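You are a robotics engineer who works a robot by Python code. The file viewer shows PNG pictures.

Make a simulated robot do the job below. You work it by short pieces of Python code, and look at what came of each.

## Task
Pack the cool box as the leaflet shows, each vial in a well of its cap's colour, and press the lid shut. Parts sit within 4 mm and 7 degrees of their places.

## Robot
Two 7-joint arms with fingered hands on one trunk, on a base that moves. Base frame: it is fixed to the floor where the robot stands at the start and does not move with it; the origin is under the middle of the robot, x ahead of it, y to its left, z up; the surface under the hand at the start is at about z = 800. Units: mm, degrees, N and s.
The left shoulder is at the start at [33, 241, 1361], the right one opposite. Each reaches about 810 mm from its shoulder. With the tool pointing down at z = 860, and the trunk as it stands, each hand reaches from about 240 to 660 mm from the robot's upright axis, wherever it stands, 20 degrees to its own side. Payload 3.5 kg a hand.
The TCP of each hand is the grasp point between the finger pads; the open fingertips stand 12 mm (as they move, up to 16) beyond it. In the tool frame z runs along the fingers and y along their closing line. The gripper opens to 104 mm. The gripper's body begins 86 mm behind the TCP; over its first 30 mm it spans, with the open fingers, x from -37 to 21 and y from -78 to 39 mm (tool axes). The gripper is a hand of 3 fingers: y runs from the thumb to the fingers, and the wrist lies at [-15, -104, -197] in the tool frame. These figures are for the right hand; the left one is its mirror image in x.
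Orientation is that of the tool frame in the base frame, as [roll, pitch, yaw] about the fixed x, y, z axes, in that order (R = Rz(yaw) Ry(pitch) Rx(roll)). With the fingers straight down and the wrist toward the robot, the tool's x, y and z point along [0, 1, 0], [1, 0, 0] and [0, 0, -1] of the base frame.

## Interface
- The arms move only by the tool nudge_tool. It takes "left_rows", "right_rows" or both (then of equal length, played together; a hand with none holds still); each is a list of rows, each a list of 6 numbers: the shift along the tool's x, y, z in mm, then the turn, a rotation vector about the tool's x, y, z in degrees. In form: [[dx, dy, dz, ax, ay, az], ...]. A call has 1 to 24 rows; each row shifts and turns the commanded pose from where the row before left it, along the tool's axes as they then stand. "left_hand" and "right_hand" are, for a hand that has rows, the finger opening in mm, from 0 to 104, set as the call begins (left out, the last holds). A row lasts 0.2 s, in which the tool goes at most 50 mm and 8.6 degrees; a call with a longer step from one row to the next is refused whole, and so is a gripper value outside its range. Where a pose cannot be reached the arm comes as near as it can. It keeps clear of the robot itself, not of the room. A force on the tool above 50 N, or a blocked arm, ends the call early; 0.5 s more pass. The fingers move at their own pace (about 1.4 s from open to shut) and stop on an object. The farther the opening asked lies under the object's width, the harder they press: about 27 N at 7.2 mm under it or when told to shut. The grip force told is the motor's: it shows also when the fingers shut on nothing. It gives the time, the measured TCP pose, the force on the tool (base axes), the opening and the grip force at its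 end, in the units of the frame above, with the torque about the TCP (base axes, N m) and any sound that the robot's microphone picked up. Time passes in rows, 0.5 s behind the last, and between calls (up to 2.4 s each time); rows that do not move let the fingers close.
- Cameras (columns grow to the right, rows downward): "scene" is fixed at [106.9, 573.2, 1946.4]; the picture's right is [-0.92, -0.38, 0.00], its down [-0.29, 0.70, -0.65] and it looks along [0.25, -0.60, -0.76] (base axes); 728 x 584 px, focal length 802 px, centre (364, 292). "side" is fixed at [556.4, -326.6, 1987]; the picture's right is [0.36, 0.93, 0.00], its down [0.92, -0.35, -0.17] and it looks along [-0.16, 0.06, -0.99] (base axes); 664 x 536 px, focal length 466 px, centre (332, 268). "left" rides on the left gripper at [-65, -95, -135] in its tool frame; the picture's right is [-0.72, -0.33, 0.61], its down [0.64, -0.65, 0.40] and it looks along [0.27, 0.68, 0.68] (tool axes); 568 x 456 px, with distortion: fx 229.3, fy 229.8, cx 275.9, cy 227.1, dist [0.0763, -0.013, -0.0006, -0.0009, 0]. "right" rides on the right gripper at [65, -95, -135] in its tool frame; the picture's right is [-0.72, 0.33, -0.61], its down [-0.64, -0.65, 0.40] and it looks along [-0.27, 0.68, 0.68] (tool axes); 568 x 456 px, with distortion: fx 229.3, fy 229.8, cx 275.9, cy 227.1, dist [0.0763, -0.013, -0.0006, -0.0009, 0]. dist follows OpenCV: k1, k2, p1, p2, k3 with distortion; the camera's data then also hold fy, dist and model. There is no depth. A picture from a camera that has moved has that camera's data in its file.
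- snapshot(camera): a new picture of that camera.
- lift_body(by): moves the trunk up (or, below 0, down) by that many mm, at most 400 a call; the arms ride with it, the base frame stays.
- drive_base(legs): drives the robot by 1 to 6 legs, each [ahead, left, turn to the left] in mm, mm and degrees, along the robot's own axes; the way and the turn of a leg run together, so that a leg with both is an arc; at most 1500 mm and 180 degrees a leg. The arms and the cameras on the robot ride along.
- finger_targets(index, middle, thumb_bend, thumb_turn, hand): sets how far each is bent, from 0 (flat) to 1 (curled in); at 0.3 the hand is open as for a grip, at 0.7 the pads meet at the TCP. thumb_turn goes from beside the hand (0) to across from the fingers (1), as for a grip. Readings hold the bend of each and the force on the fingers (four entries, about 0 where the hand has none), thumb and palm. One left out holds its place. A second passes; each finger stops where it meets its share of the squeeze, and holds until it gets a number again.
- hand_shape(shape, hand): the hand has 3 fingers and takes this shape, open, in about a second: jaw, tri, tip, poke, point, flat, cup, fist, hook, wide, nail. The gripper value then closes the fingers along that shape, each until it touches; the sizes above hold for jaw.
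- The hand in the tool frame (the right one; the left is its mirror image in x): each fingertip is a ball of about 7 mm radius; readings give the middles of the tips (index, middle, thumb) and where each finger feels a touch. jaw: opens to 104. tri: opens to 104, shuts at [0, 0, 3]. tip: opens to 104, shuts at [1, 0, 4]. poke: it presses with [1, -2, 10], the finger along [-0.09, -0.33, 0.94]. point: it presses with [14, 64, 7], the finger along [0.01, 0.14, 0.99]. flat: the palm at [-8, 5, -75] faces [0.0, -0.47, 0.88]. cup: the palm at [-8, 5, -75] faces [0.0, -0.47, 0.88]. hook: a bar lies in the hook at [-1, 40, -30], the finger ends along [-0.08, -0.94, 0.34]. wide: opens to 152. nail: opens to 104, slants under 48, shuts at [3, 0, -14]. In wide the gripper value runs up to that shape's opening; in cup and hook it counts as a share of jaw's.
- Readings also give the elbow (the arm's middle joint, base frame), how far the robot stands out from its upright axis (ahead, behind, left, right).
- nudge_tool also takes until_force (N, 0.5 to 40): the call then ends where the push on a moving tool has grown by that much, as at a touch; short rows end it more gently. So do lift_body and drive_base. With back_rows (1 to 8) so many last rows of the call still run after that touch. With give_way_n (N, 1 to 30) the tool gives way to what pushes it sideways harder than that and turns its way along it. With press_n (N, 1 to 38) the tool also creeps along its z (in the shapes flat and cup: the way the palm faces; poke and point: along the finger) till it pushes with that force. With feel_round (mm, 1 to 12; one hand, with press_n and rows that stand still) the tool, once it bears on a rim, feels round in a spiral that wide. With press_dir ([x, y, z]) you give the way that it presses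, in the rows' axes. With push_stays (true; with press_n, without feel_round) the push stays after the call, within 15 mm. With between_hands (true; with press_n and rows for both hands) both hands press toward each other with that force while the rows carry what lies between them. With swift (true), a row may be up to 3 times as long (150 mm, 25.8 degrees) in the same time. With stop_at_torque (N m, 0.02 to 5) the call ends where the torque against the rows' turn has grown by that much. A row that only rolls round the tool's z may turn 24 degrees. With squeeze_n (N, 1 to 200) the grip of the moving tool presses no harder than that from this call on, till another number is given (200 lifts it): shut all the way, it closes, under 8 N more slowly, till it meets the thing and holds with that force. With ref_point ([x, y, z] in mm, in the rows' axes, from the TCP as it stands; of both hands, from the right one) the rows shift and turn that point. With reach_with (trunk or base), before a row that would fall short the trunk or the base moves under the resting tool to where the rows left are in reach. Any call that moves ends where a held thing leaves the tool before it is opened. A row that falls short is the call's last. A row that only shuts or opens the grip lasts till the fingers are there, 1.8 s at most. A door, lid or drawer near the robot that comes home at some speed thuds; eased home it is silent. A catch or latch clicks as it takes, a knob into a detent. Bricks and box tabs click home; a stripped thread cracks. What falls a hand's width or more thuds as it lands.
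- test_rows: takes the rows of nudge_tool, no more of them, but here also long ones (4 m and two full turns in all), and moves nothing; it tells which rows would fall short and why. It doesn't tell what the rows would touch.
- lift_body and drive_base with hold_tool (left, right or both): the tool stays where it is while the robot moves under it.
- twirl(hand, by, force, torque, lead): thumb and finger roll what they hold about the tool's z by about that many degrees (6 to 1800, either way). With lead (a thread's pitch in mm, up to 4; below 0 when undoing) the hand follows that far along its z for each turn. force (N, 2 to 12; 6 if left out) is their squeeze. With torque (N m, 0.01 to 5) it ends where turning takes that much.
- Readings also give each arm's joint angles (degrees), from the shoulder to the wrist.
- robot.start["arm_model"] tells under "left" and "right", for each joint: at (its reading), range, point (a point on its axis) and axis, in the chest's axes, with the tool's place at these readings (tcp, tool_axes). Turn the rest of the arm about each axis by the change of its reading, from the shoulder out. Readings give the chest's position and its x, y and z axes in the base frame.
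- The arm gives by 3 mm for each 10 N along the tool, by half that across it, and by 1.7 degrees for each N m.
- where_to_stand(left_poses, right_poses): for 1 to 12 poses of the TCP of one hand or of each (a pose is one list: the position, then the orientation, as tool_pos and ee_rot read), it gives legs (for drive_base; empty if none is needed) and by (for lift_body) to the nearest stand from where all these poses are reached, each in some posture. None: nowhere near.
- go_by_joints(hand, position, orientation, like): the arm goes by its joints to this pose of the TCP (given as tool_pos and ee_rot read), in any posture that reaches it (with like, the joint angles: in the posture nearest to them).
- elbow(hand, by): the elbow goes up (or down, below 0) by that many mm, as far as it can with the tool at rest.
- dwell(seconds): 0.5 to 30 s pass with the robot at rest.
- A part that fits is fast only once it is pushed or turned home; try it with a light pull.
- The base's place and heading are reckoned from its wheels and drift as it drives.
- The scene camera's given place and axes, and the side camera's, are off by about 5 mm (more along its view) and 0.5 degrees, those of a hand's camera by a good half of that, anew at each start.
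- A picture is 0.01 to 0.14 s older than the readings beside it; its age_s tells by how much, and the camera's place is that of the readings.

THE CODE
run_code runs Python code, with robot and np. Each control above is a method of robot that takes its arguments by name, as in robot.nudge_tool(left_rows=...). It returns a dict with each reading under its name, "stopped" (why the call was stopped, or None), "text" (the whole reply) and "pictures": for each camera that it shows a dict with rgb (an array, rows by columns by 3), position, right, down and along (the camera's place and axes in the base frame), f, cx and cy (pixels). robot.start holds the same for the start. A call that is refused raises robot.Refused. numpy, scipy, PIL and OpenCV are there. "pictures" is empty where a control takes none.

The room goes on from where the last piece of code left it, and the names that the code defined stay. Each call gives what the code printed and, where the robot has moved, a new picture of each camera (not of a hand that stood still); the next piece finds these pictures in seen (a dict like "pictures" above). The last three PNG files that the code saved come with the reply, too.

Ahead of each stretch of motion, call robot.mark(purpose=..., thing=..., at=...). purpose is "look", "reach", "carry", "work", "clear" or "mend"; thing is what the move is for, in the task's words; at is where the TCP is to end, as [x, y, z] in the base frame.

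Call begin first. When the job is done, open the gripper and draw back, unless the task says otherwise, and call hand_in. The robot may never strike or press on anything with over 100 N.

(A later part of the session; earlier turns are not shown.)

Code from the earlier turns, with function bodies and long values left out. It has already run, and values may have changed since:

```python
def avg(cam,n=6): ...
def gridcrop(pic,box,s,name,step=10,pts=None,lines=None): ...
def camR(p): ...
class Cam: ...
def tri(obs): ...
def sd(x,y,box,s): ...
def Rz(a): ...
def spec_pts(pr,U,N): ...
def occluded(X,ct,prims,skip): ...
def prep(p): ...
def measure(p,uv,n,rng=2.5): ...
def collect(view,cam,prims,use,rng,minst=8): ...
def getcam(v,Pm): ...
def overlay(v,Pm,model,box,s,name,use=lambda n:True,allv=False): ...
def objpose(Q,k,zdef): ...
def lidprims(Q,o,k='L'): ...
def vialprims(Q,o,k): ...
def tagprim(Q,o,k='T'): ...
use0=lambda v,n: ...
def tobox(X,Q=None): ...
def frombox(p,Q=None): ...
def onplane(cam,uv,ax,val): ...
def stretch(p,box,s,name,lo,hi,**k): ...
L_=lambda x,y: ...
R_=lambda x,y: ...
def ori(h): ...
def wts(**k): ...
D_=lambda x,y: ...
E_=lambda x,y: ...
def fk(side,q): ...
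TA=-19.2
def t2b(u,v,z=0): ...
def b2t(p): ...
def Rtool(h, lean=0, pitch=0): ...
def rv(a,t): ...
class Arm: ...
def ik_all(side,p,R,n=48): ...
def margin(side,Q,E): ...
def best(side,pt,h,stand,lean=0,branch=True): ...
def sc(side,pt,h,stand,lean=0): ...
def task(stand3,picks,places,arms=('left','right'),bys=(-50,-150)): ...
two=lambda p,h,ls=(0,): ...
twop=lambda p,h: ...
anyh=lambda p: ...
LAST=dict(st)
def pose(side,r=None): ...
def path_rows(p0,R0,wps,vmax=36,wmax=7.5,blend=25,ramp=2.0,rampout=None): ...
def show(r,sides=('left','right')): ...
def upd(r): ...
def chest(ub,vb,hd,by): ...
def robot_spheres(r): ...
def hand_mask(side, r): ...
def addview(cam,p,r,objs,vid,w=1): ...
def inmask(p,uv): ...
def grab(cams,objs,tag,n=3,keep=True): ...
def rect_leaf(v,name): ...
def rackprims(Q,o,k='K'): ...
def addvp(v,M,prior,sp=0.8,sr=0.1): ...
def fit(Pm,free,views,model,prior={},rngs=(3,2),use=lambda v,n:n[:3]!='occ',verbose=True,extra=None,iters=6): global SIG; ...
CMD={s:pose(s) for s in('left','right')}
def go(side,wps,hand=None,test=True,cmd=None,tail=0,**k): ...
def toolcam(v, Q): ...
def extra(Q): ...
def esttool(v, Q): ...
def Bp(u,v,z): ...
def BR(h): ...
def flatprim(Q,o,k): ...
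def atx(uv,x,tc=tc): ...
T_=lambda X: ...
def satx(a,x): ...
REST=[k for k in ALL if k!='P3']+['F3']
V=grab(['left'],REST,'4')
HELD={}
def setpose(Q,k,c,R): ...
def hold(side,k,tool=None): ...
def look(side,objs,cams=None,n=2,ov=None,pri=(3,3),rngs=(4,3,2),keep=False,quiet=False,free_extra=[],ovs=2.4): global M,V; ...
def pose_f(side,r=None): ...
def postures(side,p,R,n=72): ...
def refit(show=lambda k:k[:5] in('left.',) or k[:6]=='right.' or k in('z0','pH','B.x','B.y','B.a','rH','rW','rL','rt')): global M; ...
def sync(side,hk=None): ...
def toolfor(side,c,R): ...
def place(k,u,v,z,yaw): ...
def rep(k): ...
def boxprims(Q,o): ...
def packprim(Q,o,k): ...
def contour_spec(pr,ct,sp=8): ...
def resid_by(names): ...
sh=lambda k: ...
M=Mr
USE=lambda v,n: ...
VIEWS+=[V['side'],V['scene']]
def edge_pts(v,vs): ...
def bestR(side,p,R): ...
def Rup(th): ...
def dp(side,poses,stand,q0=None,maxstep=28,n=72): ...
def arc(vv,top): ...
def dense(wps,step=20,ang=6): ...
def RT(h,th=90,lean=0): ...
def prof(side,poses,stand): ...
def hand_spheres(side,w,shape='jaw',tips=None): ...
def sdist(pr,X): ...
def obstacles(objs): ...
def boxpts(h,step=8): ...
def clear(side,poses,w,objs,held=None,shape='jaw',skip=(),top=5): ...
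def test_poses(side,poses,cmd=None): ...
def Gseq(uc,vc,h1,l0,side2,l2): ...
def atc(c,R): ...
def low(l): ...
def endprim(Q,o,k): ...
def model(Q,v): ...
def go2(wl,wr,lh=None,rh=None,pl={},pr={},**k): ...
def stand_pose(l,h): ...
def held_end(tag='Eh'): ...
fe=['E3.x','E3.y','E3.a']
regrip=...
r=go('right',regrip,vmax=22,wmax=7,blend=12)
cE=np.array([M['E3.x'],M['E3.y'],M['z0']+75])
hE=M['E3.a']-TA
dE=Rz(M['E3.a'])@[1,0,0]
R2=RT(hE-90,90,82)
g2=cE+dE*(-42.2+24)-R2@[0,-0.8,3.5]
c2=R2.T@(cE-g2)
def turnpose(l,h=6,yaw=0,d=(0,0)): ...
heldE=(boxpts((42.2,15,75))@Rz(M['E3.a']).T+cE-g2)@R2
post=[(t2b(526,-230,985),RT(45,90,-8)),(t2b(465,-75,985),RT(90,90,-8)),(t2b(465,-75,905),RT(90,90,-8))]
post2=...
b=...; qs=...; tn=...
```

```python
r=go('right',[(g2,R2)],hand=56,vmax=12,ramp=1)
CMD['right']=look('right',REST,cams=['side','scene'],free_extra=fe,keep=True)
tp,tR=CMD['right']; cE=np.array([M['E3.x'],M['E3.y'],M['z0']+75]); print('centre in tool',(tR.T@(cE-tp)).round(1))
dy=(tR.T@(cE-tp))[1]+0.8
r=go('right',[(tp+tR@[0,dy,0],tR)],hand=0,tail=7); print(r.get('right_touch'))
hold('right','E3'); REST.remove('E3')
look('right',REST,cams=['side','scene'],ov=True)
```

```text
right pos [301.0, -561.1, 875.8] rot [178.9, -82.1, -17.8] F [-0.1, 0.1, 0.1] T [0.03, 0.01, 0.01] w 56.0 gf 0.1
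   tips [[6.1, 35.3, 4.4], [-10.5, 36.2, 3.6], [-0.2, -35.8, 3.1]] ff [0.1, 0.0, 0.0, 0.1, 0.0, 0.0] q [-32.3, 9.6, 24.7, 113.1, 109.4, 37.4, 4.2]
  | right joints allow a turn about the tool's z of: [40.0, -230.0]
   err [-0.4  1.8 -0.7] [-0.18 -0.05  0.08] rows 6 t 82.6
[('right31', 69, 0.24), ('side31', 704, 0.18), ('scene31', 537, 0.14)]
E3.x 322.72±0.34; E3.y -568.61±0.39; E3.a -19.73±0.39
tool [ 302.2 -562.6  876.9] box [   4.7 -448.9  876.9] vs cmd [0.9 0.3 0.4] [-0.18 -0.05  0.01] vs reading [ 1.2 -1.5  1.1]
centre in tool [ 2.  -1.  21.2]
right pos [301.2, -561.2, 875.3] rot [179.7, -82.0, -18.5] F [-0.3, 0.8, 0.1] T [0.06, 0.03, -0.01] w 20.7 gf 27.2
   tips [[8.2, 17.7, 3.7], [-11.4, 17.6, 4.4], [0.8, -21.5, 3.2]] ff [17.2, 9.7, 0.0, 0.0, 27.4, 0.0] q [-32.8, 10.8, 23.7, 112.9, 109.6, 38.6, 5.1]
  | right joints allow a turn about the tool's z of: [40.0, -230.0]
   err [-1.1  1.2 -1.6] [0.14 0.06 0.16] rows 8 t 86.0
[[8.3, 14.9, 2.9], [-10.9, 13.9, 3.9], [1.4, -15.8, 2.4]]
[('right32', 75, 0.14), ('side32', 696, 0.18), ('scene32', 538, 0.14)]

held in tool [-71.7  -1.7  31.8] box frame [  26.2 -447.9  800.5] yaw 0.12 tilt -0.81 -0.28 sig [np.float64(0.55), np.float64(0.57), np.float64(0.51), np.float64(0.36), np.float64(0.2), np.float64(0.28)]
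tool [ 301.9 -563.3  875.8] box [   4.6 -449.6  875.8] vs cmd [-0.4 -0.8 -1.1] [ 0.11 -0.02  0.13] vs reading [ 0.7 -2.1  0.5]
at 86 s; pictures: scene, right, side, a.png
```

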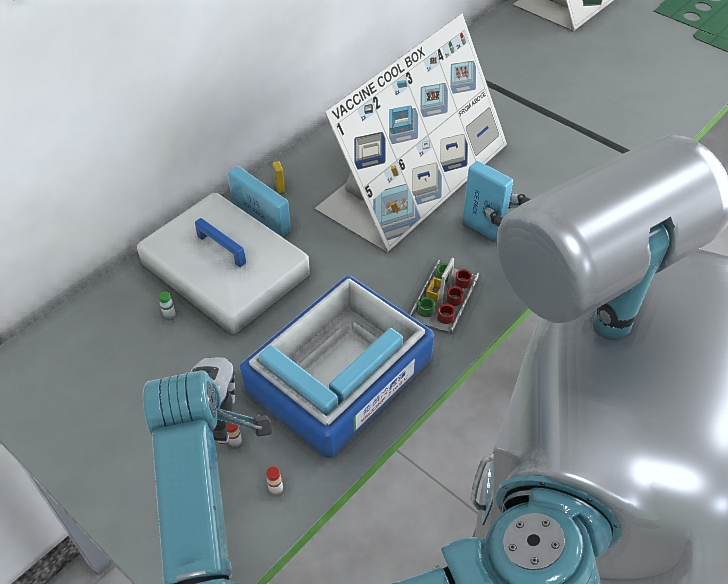

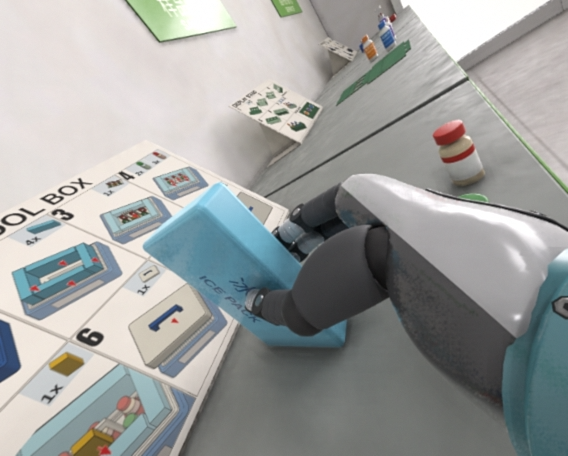

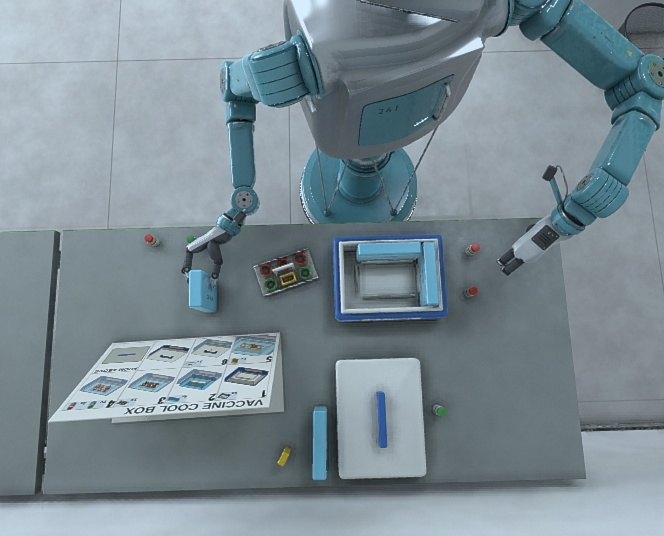

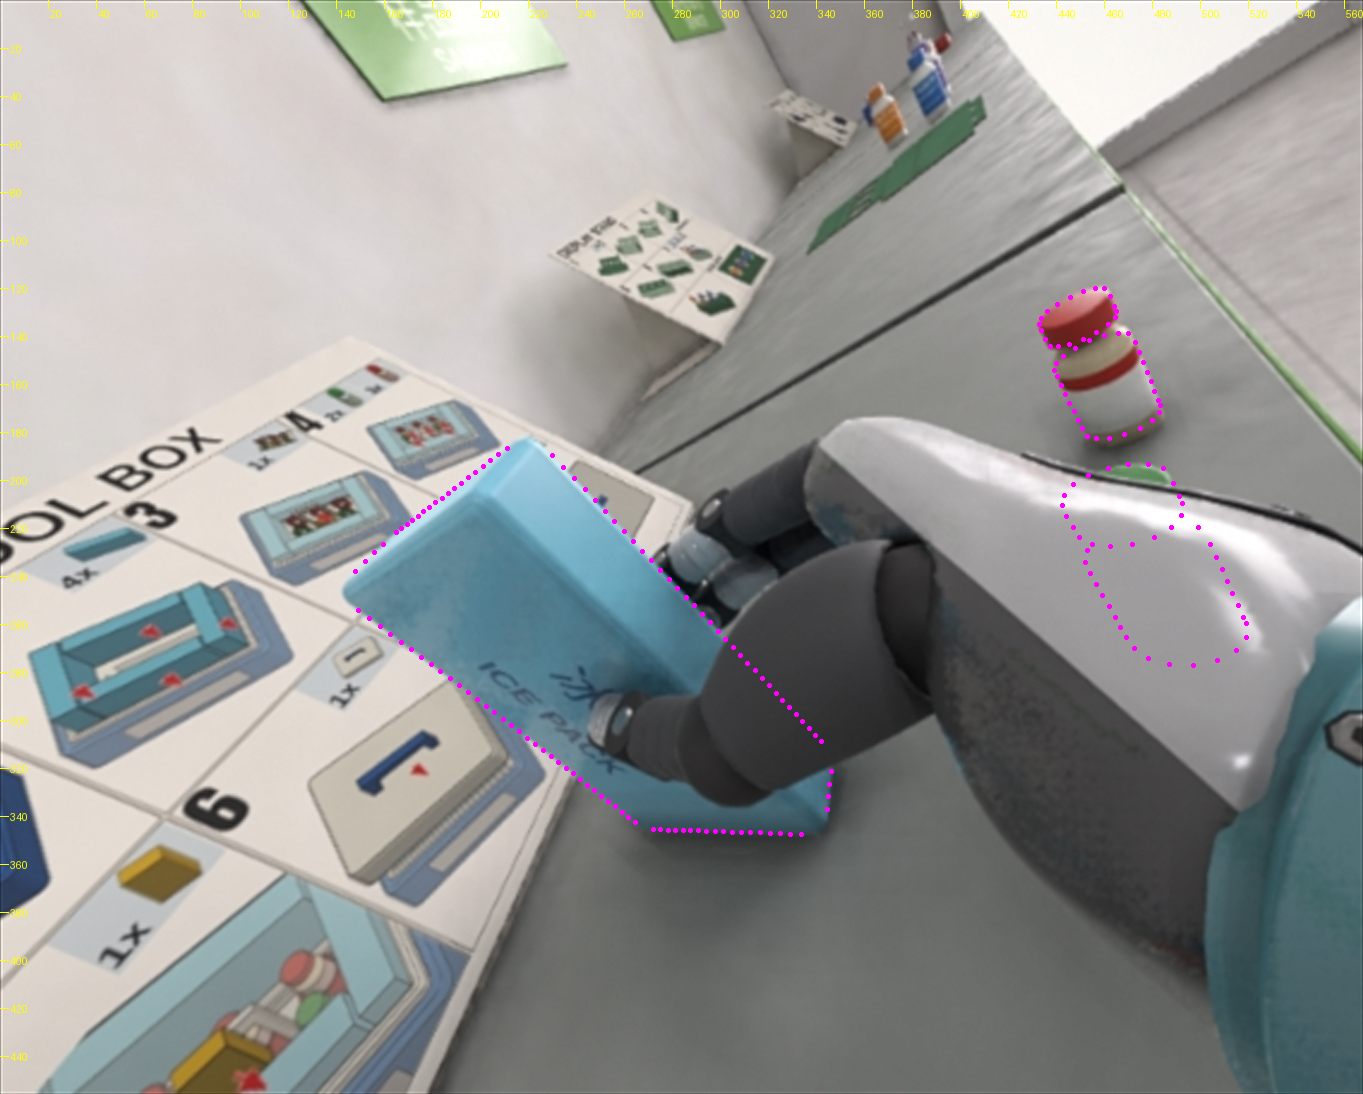

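```python
sync('right'); p0,R0=CMD['right']
r=go('right',[(p0+[0,0,9],R0)],vmax=4,ramp=0,tail=2); print(r.get('right_touch'),r.get('right_mean force'))
look('right',REST,cams=['side','scene'],ov=True)
```

```text
held [-71.7  -1.7  31.8] box [  26.2 -447.9  800.5] yaw 0.12 tilt -0.81 -0.28
right pos [302.5, -561.0, 883.1] rot [179.6, -81.9, -18.5] F [-0.1, 0.1, -3.9] T [0.05, 0.09, -0.04] w 21.1 gf 26.7
   tips [[5.2, 18.5, 4.0], [-11.4, 17.6, 4.4], [0.8, -21.5, 3.2]] ff [16.9, 9.2, 0.1, 0.0, 26.0, 0.0] q [-34.4, 13.3, 22.7, 114.8, 112.4, 41.4, 4.1]
  | right joints allow a turn about the tool's z of: [40.0, -230.0]
   err [ 0.6  2.3 -1.7] [ 0.05  0.18 -0.07] rows 5 t 87.1
[[5.6, 14.4, 3.2], [-11.0, 14.1, 4.6], [0.7, -15.7, 3.0]] [0.24, -0.18, -3.6]
[('right33', 74, 0.17), ('side33', 695, 0.19), ('scene33', 538, 0.14)]

held in tool [-73.5  -2.6  26.9] box frame [  21.3 -446.9  807.2] yaw -0.18 tilt -0.15 3.59 sig [np.float64(0.56), np.float64(0.67), np.float64(0.55), np.float64(0.37), np.float64(0.22), np.float64(0.31)]
tool [ 302.4 -563.1  883.8] box [   5.  -449.3  883.8] vs cmd [ 0.5  0.2 -1. ] [-0.08  0.26 -0.08] vs reading [-0.1 -2.1  0.7]
at 87 s; pictures: scene, right, side, a.png
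```

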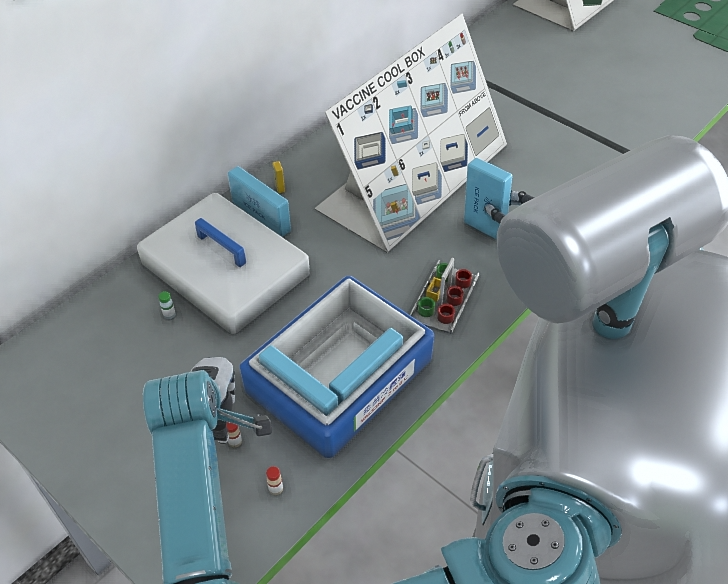

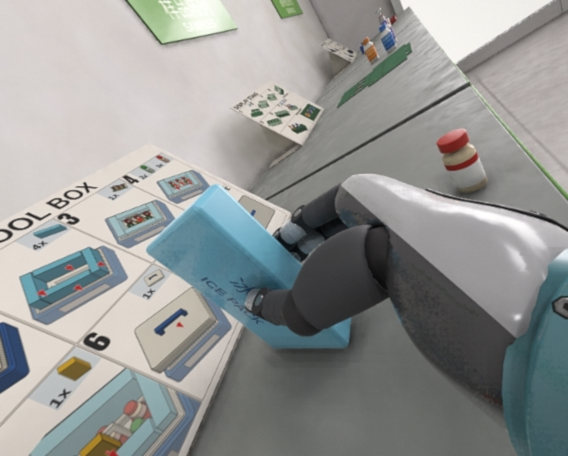

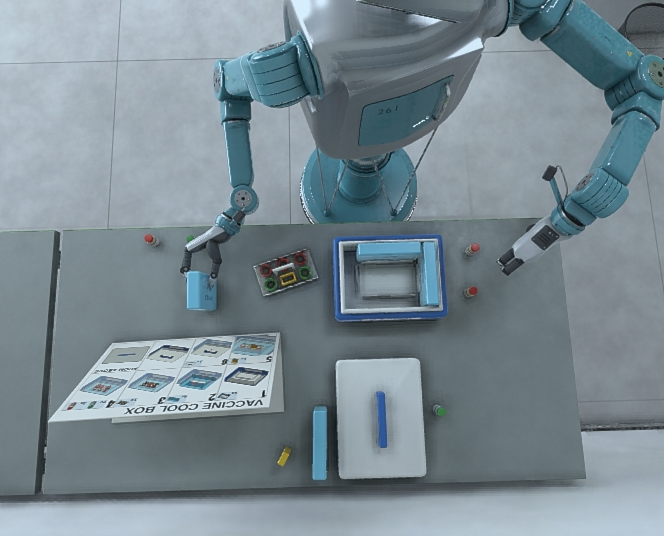

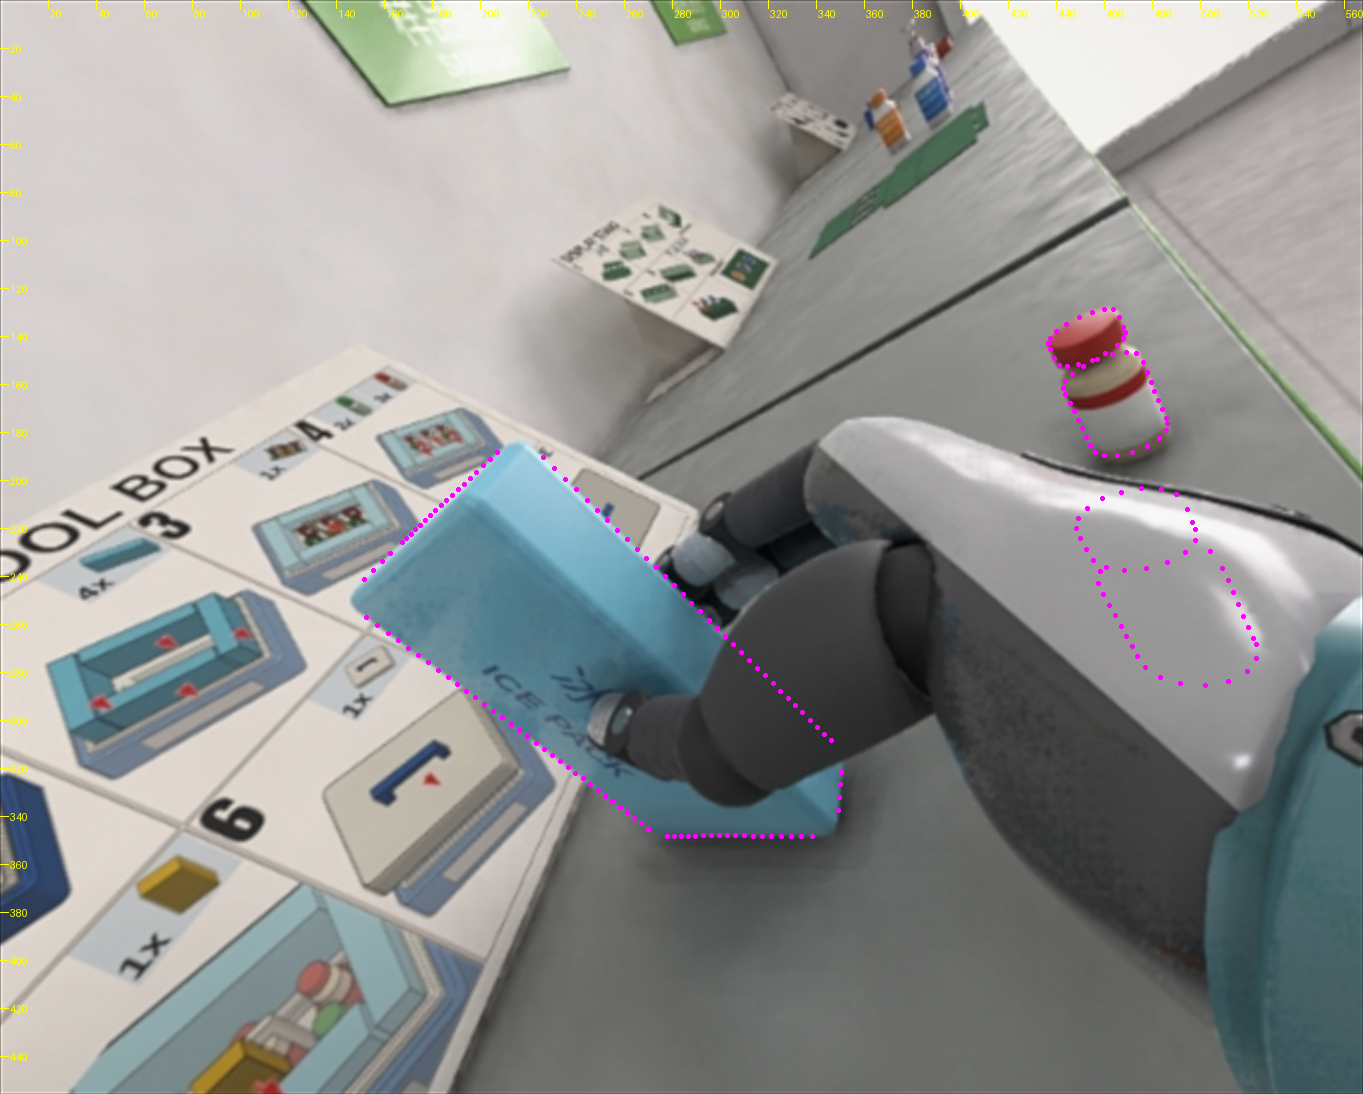

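```python
sync('right')
ls=[0,5,15,30,45,60,75,90]; hs=[18,22,20,14,10,9,9,9]; yaws=[20,35,45,55,65,75,85,90]
tn=[turnpose(l,h,y) for l,h,y in zip(ls,hs,yaws)]
test_poses('right',tn+post)
r=go('right',tn,vmax=12,wmax=6.5,blend=4,ramp=2); print(r.get('right_touch'),r['right_elbow'])
if not r['stopped']:
    # re-express as an upright pack, origin under its bottom face
    hc,hR,_=HELD['right']; hR=rv([0,1,0],np.radians(3.5))@hR; cen=np.array([1.5,-1.7,21.3])
    A=np.array([[0,0,-1.],[0,1,0],[1,0,0]]); hR=hR@A; HELD['right']=(cen-hR@[0,0,42.2],hR,'P')
    print((pose('right')[1]@hR).round(2))
    look('right',REST,cams=['side','scene'],ov=True,pri=(4,4),rngs=(6,4,3,2))
```

```text
held [-73.5  -2.6  26.9] box [  21.3 -446.9  807.2] yaw -0.18 tilt -0.15 3.59
every row is in reach
right pos [323.3, -566.5, 873.3] rot [179.8, 7.9, 71.0] F [-0.4, -0.5, -4.3] T [0.01, -0.01, 0.01] w 20.5 gf 27.1
   tips [[4.9, 18.0, 4.1], [-9.6, 18.6, 4.0], [0.8, -21.5, 3.2]] ff [17.0, 7.9, 0.0, 0.0, 24.8, 0.1] q [-38.0, 137.7, -42.6, 116.9, 141.5, 37.8, 1.5]
  | right joints allow a turn about the tool's z of: [20.0, -320.0]
   err [-0.3  1.9 -0.5] [ 0.03 -0.22 -0.01] rows 24 t 94.9
[[5.1, 13.6, 4.5], [-10.4, 12.6, 3.6], [0.5, -16.1, 3.1]] [227.3, -456.2, 1344.7]
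[[ 0.33 -0.95 -0.01]
 [ 0.95  0.33  0.  ]
 [ 0.   -0.01  1.  ]]
[('right34', 52, 0.07), ('side34', 678, 0.17), ('scene34', 538, 0.14)]

held in tool [ 4.4 -2.7 63.8] box frame [  23.9 -451.6  810. ] yaw 88.06 tilt -0.38 3.69 sig [np.float64(0.47), np.float64(0.33), np.float64(0.75), np.float64(0.24), np.float64(0.34), np.float64(0.29)]
tool [ 323.3 -568.1  873.9] box [  26.4 -447.2  873.9] vs cmd [-0.3  0.3  0. ] [-0.04 -0.18  0.06] vs reading [ 0.  -1.6  0.6]
at 95 s; pictures: scene, right, side, a.png
```

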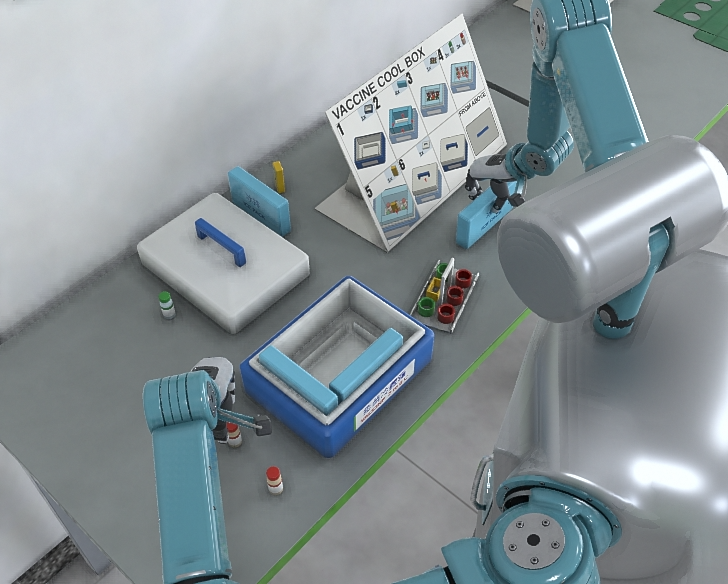

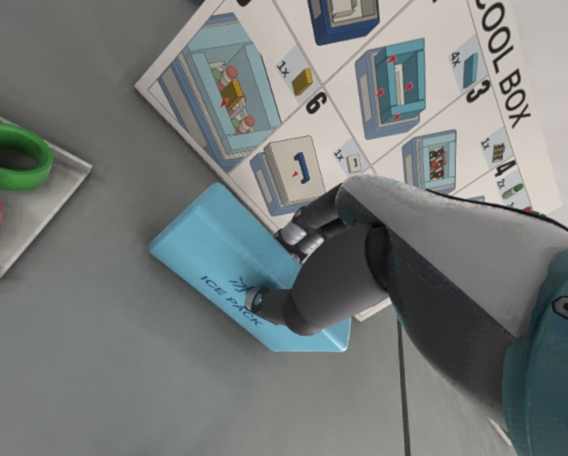

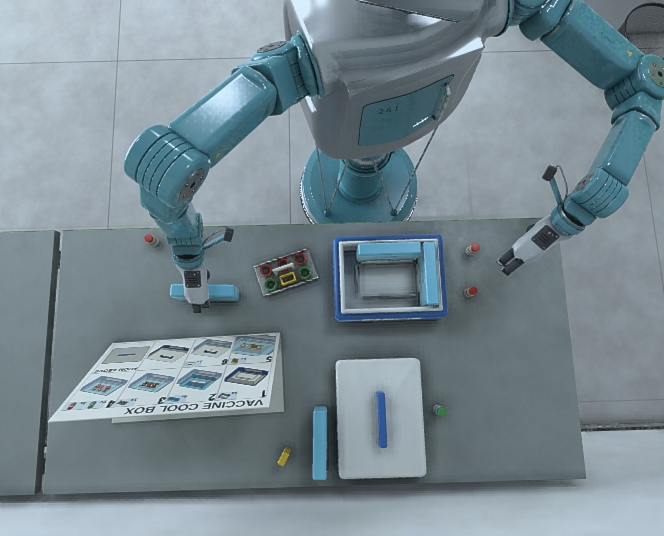

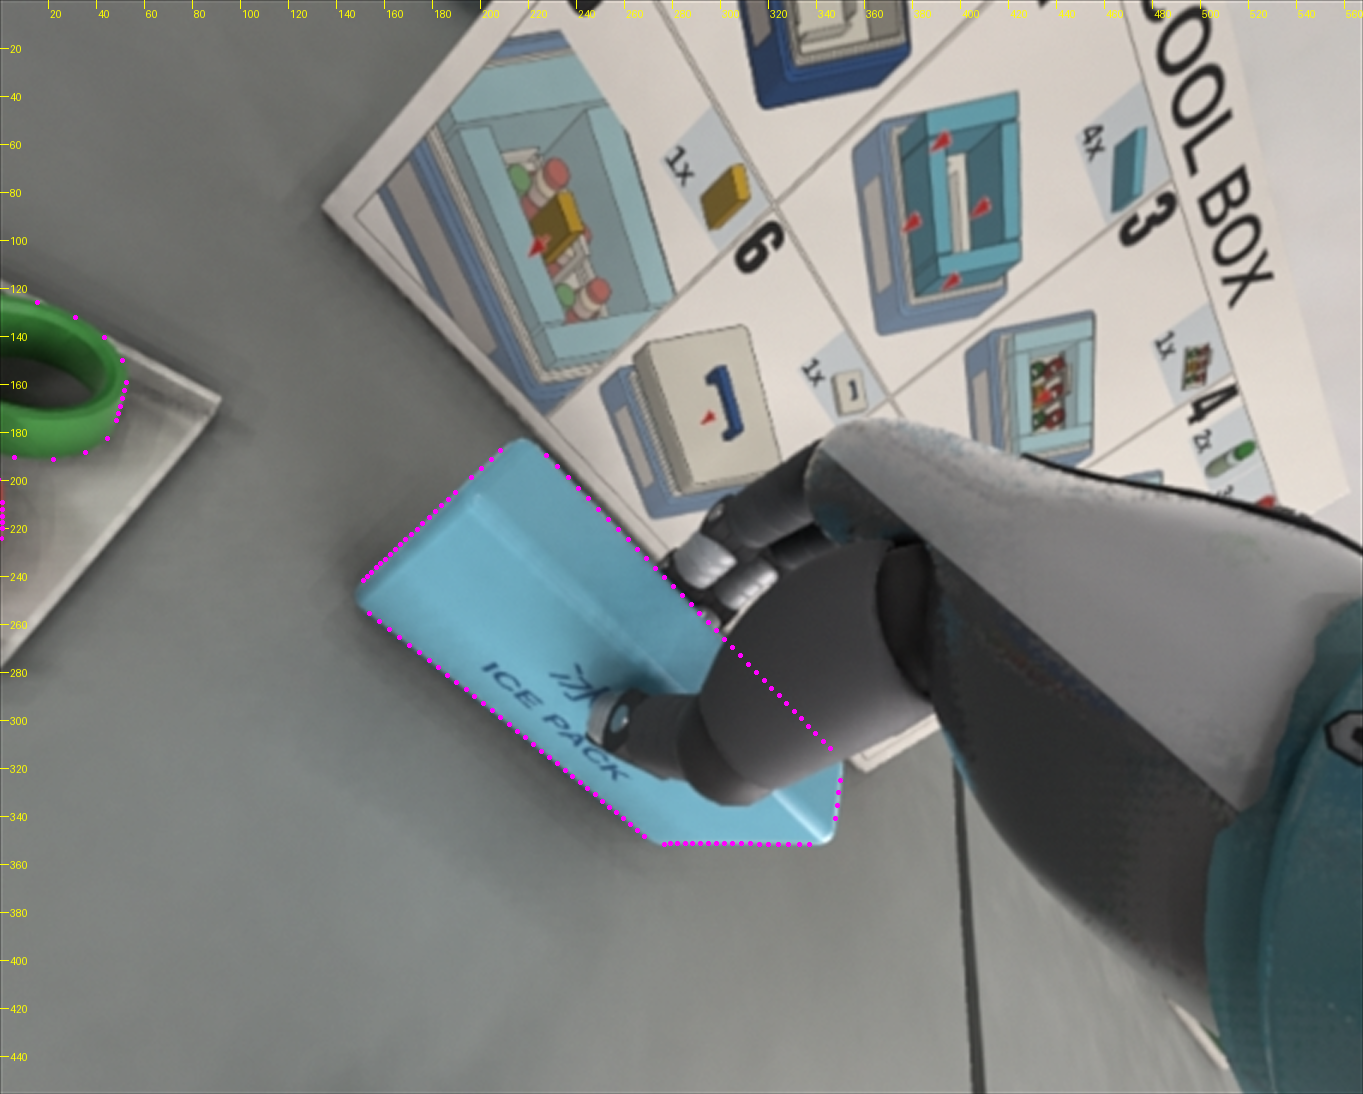

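```python
sync('right'); p0,R0=CMD['right']
Ro=Rz(M['B.a']+180)
wp=[toolfor('right',t2b(492,-436,860),Rz(TA+95)),toolfor('right',t2b(505,-390,920),Rz(TA+110)),toolfor('right',t2b(510,-230,925),Rz(TA+140)),toolfor('right',Bp(0,-94,920),Ro),toolfor('right',Bp(0,-94,914),Ro)]
hp=boxpts((75,15,42.2))@HELD['right'][1].T+HELD['right'][0]+HELD['right'][1]@[0,0,42.2]
clear('right',dense([CMD['right']]+wp,8),28,REST,hp)
test_poses('right',wp+[toolfor('right',Bp(0,-94,838),Ro)])
robot.mark(purpose='carry',thing='ice pack',at=Bp(0,-94,903).round().tolist())
r=go('right',wp,vmax=24,wmax=6,blend=25,ramp=3); print(r.get('right_touch'),r['right_elbow'])
look('right',REST,cams=['side','scene'],ov=True,keep=True)
```

```text
held [ 4.4 -2.7 63.8] box [  23.9 -451.6  810. ] yaw 88.06 tilt -0.38 3.69
clear: table/held 4.1@0, PN/held 9.7@60, By-1/held 25.9@60, Bx-1/held 26.0@60, Bx1/held 26.0@60 of 61
every row is in reach
right pos [414.5, -224.3, 979.3] rot [-179.9, 4.3, 163.0] F [0.1, 0.0, -4.0] T [-0.02, -0.02, 0.0] w 20.5 gf 26.5
   tips [[4.9, 18.0, 4.1], [-9.6, 18.6, 4.0], [0.8, -21.5, 3.2]] ff [16.7, 8.5, 0.1, 0.1, 25.3, 0.0] q [-28.6, 145.7, 4.6, 121.8, 22.8, 17.4, 65.4]
  | right joints allow a turn about the tool's z of: [140.0, -110.0]
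   err [-0.1 -1.3  1.3] [-0.04 -0.01 -0.04] rows 22 t 99.7
[[5.7, 14.2, 4.4], [-10.7, 14.0, 4.0], [1.2, -15.7, 3.2]] [233.2, -408.5, 1397.7]
[('right35', 278, 0.2), ('side35', 559, 0.17), ('scene35', 560, 0.15)]

held in tool [ 3.8 -2.8 63.9] box frame [  1.  -95.1 915.5] yaw 180.70 tilt 0.41 0.80 sig [np.float64(0.27), np.float64(0.29), np.float64(0.42), np.float64(0.17), np.float64(0.29), np.float64(0.28)]
tool [ 414.5 -224.   979.4] box [-2.000e-01 -9.220e+01  9.794e+02] vs cmd [-0.1 -1.   1.5] [-0.14 -0.01  0.06] vs reading [0.  0.3 0.1]
at 100 s; pictures: scene, right, side, a.png
```

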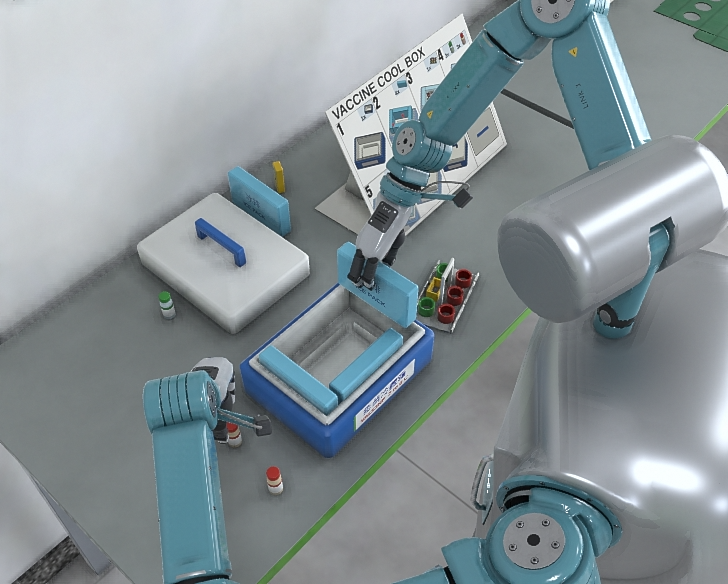

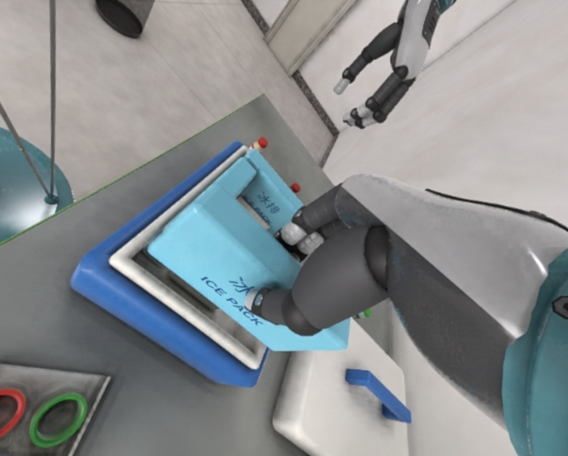

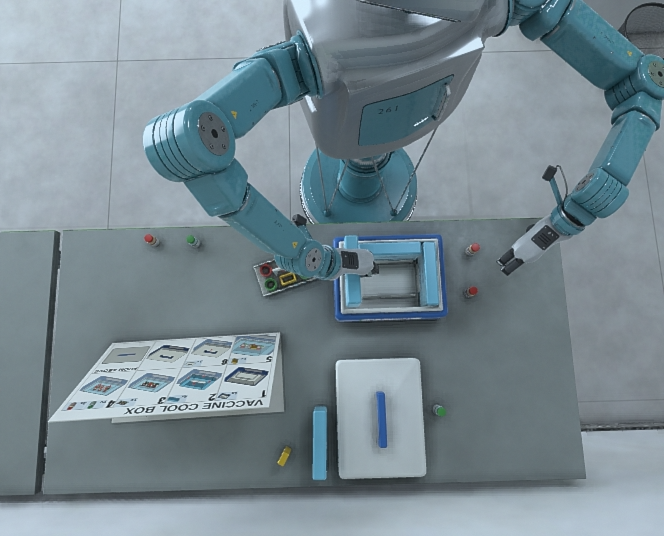

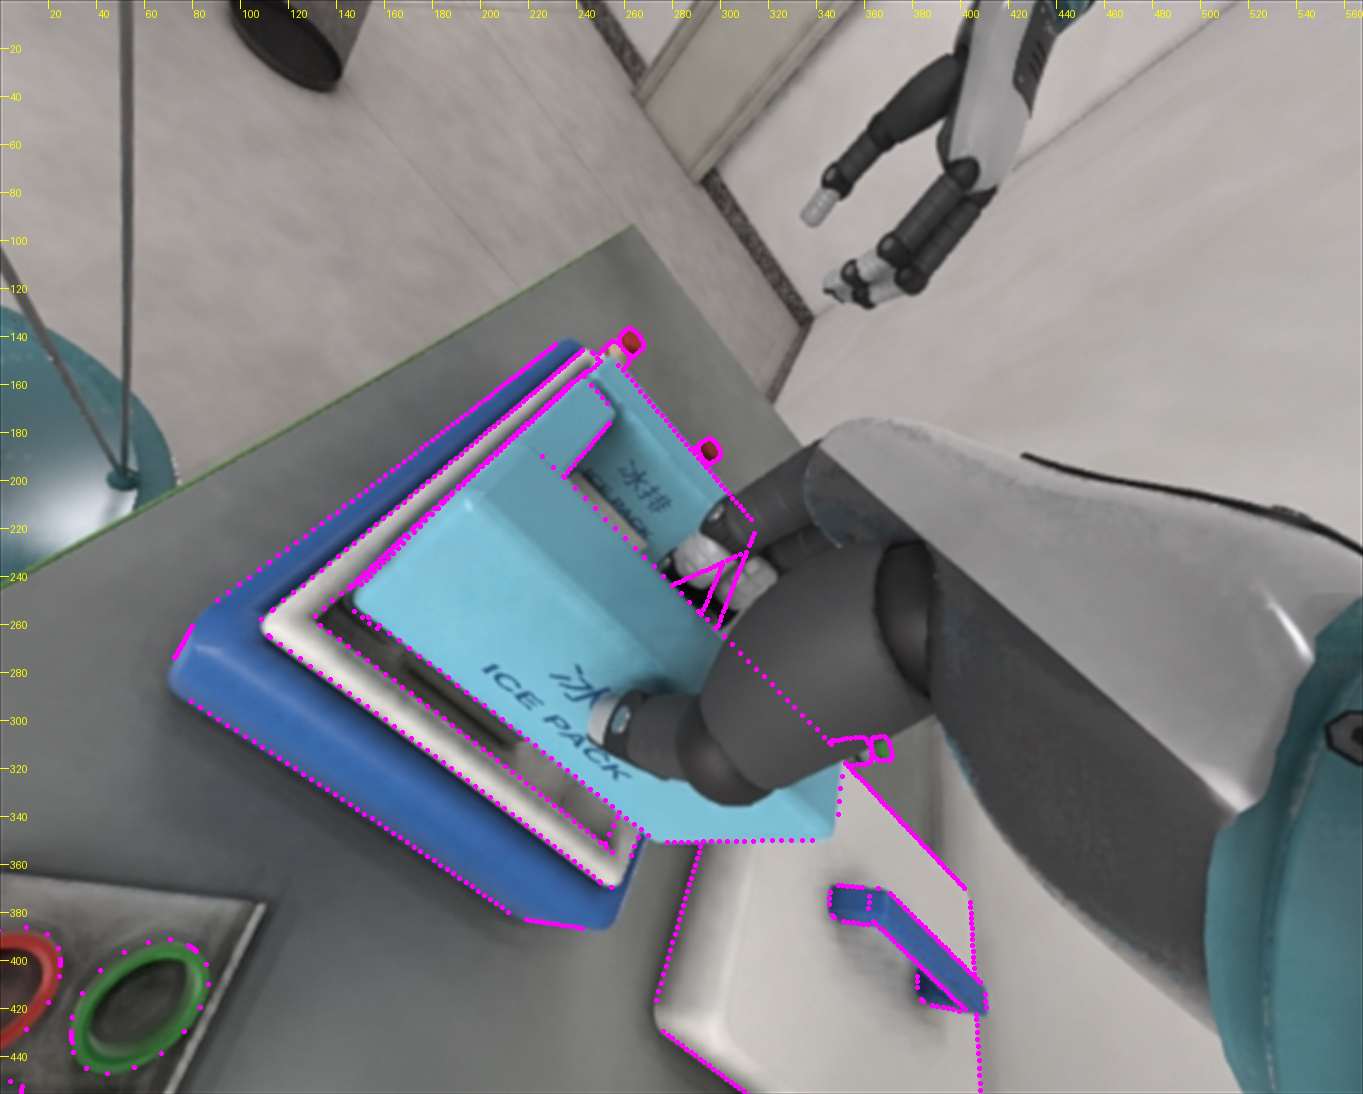

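```python
VIEWS+=[V['side'],V['scene']]; refit(); sync('right')
w1=toolfor('right',Bp(0,-93.7,895),Ro); w2=toolfor('right',Bp(0,-93.9,838),Ro); w2[0][2]=902.6
r=go('right',[w1,w2],vmax=6,wmax=1,blend=3,ramp=1,until_force=5,tail=2); print(r.get('right_touch'),r.get('right_mean force'))
look('right',REST,cams=['side','scene'],ov=(60,130,380,400),ovs=4,pri=(1,0.5))
```

```text
[('scene0', 664, 0.12), ('side0', 765, 0.15), ('left0', 377, 0.1), ('right0', 435, 0.15), ('left1', 286, 0.12), ('right1', 285, 0.14), ('scene1', 571, 0.11), ('right2', 185, 0.13), ('right3', 379, 0.14), ('side3', 716, 0.15), ('left4', 106, 0.12), ('left15', 402, 0.12), ('side15', 687, 0.16), ('left19', 138, 0.21), ('scene19', 498, 0.12), ('side19', 650, 0.16), ('left20', 469, 0.15), ('side20', 604, 0.16), ('scene20', 412, 0.13), ('right23', 159, 0.25), ('left24', 397, 0.18), ('right27', 282, 0.12), ('right29', 283, 0.19), ('right30', 59, 0.24), ('right31', 68, 0.29), ('right35', 270, 0.15), ('side35', 555, 0.17), ('scene35', 558, 0.14)]
left.x -0.20±0.41; left.y -2.00±0.36; left.z -3.70±0.44; left.a -0.26±0.05; left.b -0.09±0.05; left.c 0.03±0.05; right.x -1.84±0.32; right.y -1.72±0.31; right.z 1.90±0.50; right.a -0.11±0.04; right.b 0.15±0.05; right.c -0.13±0.05; z0 800.29±0.38; pH 84.70±0.21; B.x 445.21±0.32; B.y -136.79±0.29; B.a -19.09±0.05; rW 174.60±0.29; rL 240.90±0.33; rH 88.25±0.36; rt 10.53±0.20
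held [ 4.1 -2.5 64.3] box [ 9.00e-01 -9.50e+01  9.15e+02] yaw 180.65 tilt 0.37 0.83
right pos [415.6, -222.8, 903.1] rot [179.5, 3.6, 162.2] F [0.4, -0.5, -3.4] T [-0.09, -0.01, -0.04] w 20.6 gf 27.6
   tips [[8.7, 16.4, 3.3], [-11.6, 17.9, 3.5], [0.8, -21.5, 3.2]] ff [16.8, 9.0, 0.0, 0.1, 26.9, 0.1] q [-46.1, 137.9, 13.2, 117.5, 15.6, 9.1, 64.2]
  | right joints allow a turn about the tool's z of: [110.0, -80.0]
   err [0.3 0.6 0.5] [ 0.27 -0.18 -0.19] rows 16 t 103.5
[[8.2, 14.2, 4.0], [-10.7, 13.8, 3.8], [0.3, -16.1, 2.9]] [0.21, -0.78, -3.56]
[('right36', 170, 0.16), ('side36', 542, 0.18), ('scene36', 540, 0.14)]

held in tool [ 5.  -2.6 64.1] box frame [-3.000e-01 -9.300e+01  8.378e+02] yaw 180.51 tilt -0.37 0.30 sig [np.float64(0.4), np.float64(0.47), np.float64(0.44), np.float64(0.2), np.float64(0.38), np.float64(0.36)]
tool [ 416.1 -222.9  902.1] box [ 6.000e-01 -9.090e+01  9.021e+02] vs cmd [ 0.7  0.6 -0.5] [ 0.17 -0.17 -0.06] vs reading [ 0.5 -0.1 -1. ]
at 104 s; pictures: scene, right, side, a.png
```

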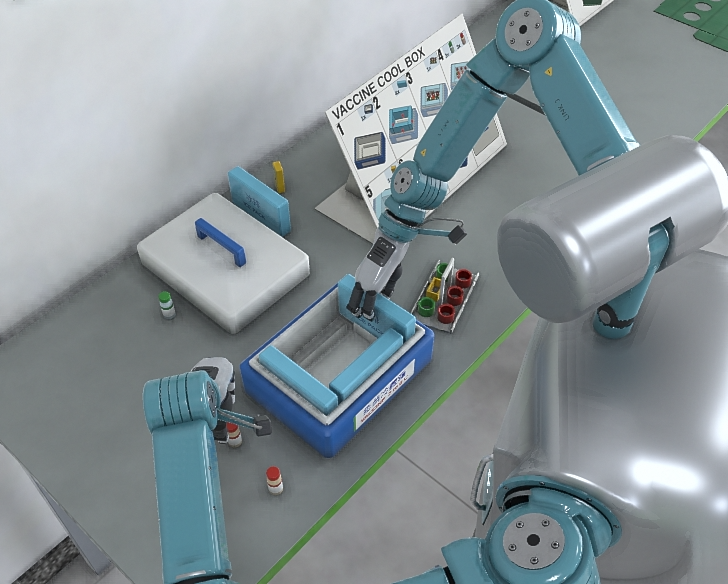

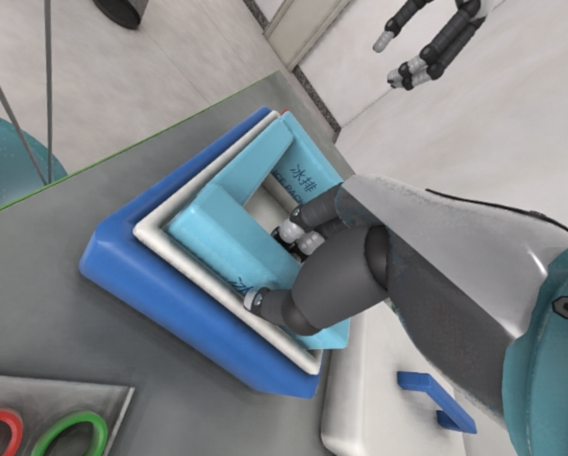

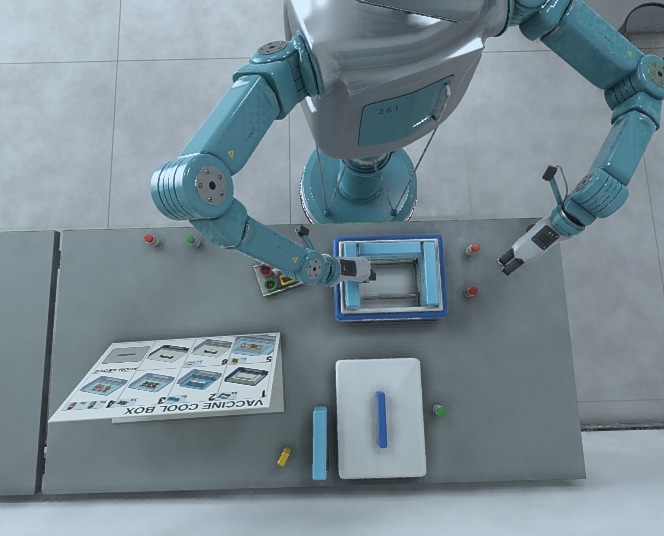

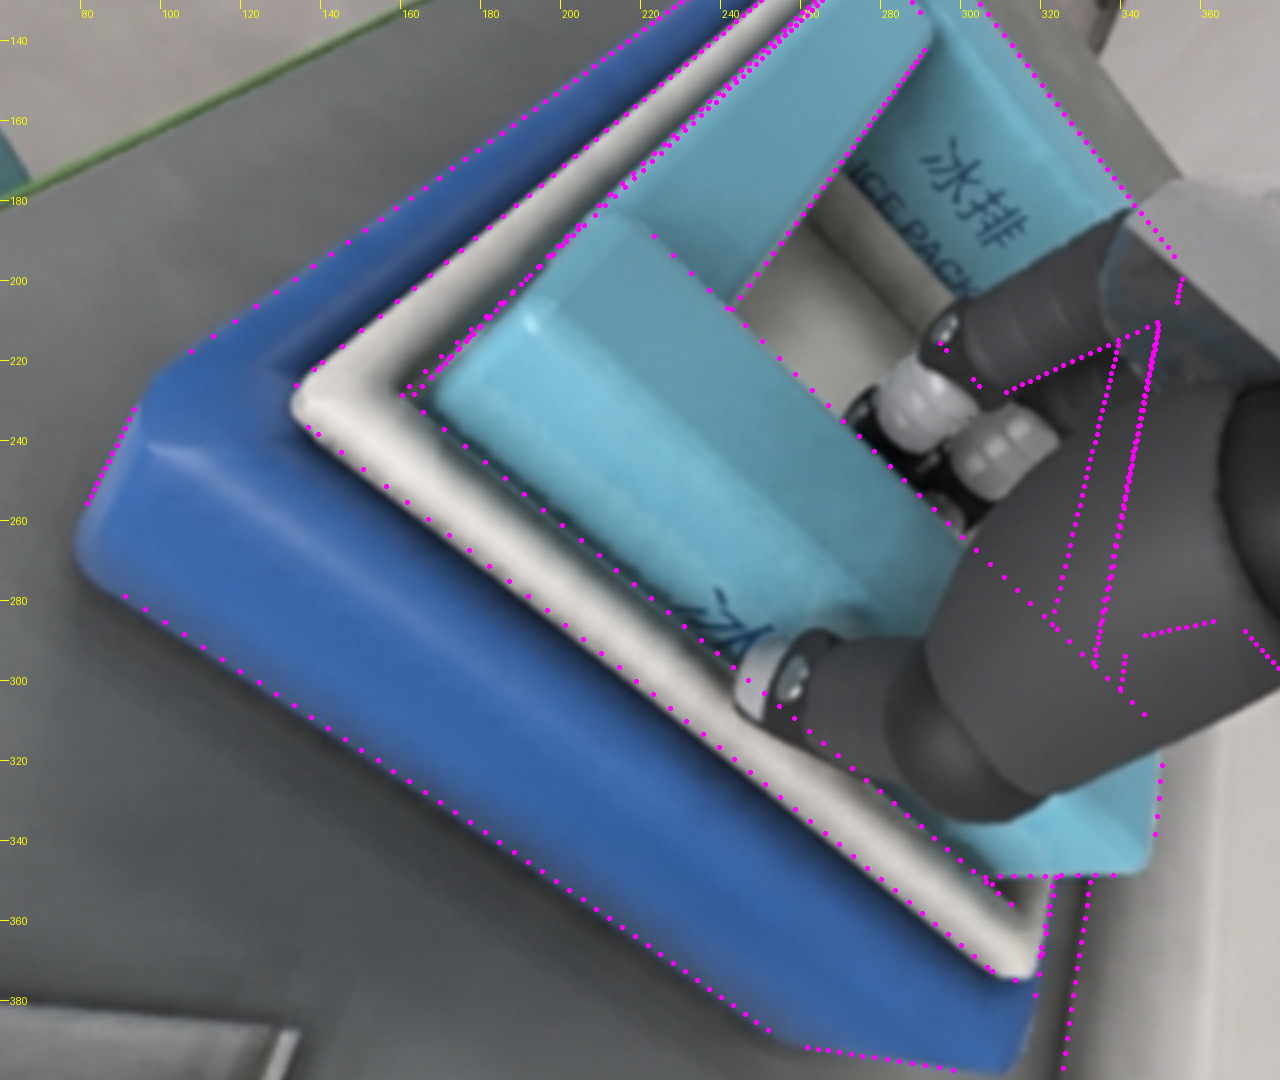

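```python
p0,R0=CMD['right']
r=go('right',[(p0+Rz(M['B.a'])@[0,-0.6,0],R0)],hand=0,squeeze_n=1,tail=5); print(r.get('right_mean force'))
del HELD['right']
robot.mark(purpose='clear',thing='ice pack',at=(p0+[0,0,60]).round().tolist())
r=upd(robot.nudge_tool(right_rows=[[0]*6],right_hand=50,squeeze_n=200)); show(r,['right'])
fe=place('PR',0,-94,822.3,180); REST.append('PR')
look('right',REST,cams=['side','scene'],free_extra=fe); rep('PR')
```

```text
right pos [415.9, -222.3, 903.1] rot [179.4, 3.6, 162.3] F [0.5, 0.6, -2.5] T [0.04, -0.01, 0.02] w 24.6 gf 1.2
   tips [[6.0, 19.0, 4.1], [-11.2, 18.3, 4.4], [0.9, -24.1, 2.8]] ff [1.3, 0.8, 0.0, 0.0, 2.4, 0.0] q [-46.0, 137.9, 13.2, 117.6, 15.6, 9.3, 64.2]
  | right joints allow a turn about the tool's z of: [110.0, -80.0]
   err [0.8 1.7 0.5] [ 0.36 -0.21 -0.08] rows 6 t 105.0
[-0.3, -0.18, -2.87]
right pos [414.9, -222.8, 902.1] rot [179.4, 3.6, 162.3] F [0.4, 0.3, 0.4] T [-0.03, -0.03, 0.0] w 48.7 gf 0.1
   tips [[5.9, 32.1, 5.7], [-10.7, 32.6, 3.9], [-0.6, -32.6, 3.7]] ff [0.0, 0.0, 0.0, 0.1, 0.1, 0.1] q [-46.2, 137.8, 13.3, 117.5, 15.5, 9.2, 64.1]
  | right joints allow a turn about the tool's z of: [110.0, -80.0]
[('right37', 165, 0.15), ('side37', 539, 0.17), ('scene37', 543, 0.14)]
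PR.x 414.58±0.66; PR.y -225.58±1.31; PR.z 821.90±0.48; PR.a 161.76±0.24; PR.rx -0.01±1.01; PR.ry -0.23±0.57
tool [ 415.9 -222.3  902.1] box [ 2.000e-01 -9.040e+01  9.021e+02] vs cmd [ 0.7  1.7 -0.5] [ 0.31 -0.21  0.01] vs reading [ 1.   0.5 -0. ]
PR box [ 1.000e-01 -9.390e+01  8.219e+02] yaw 180.85 tilt -0.01 -0.23
at 107 s; pictures: scene, right, side
```

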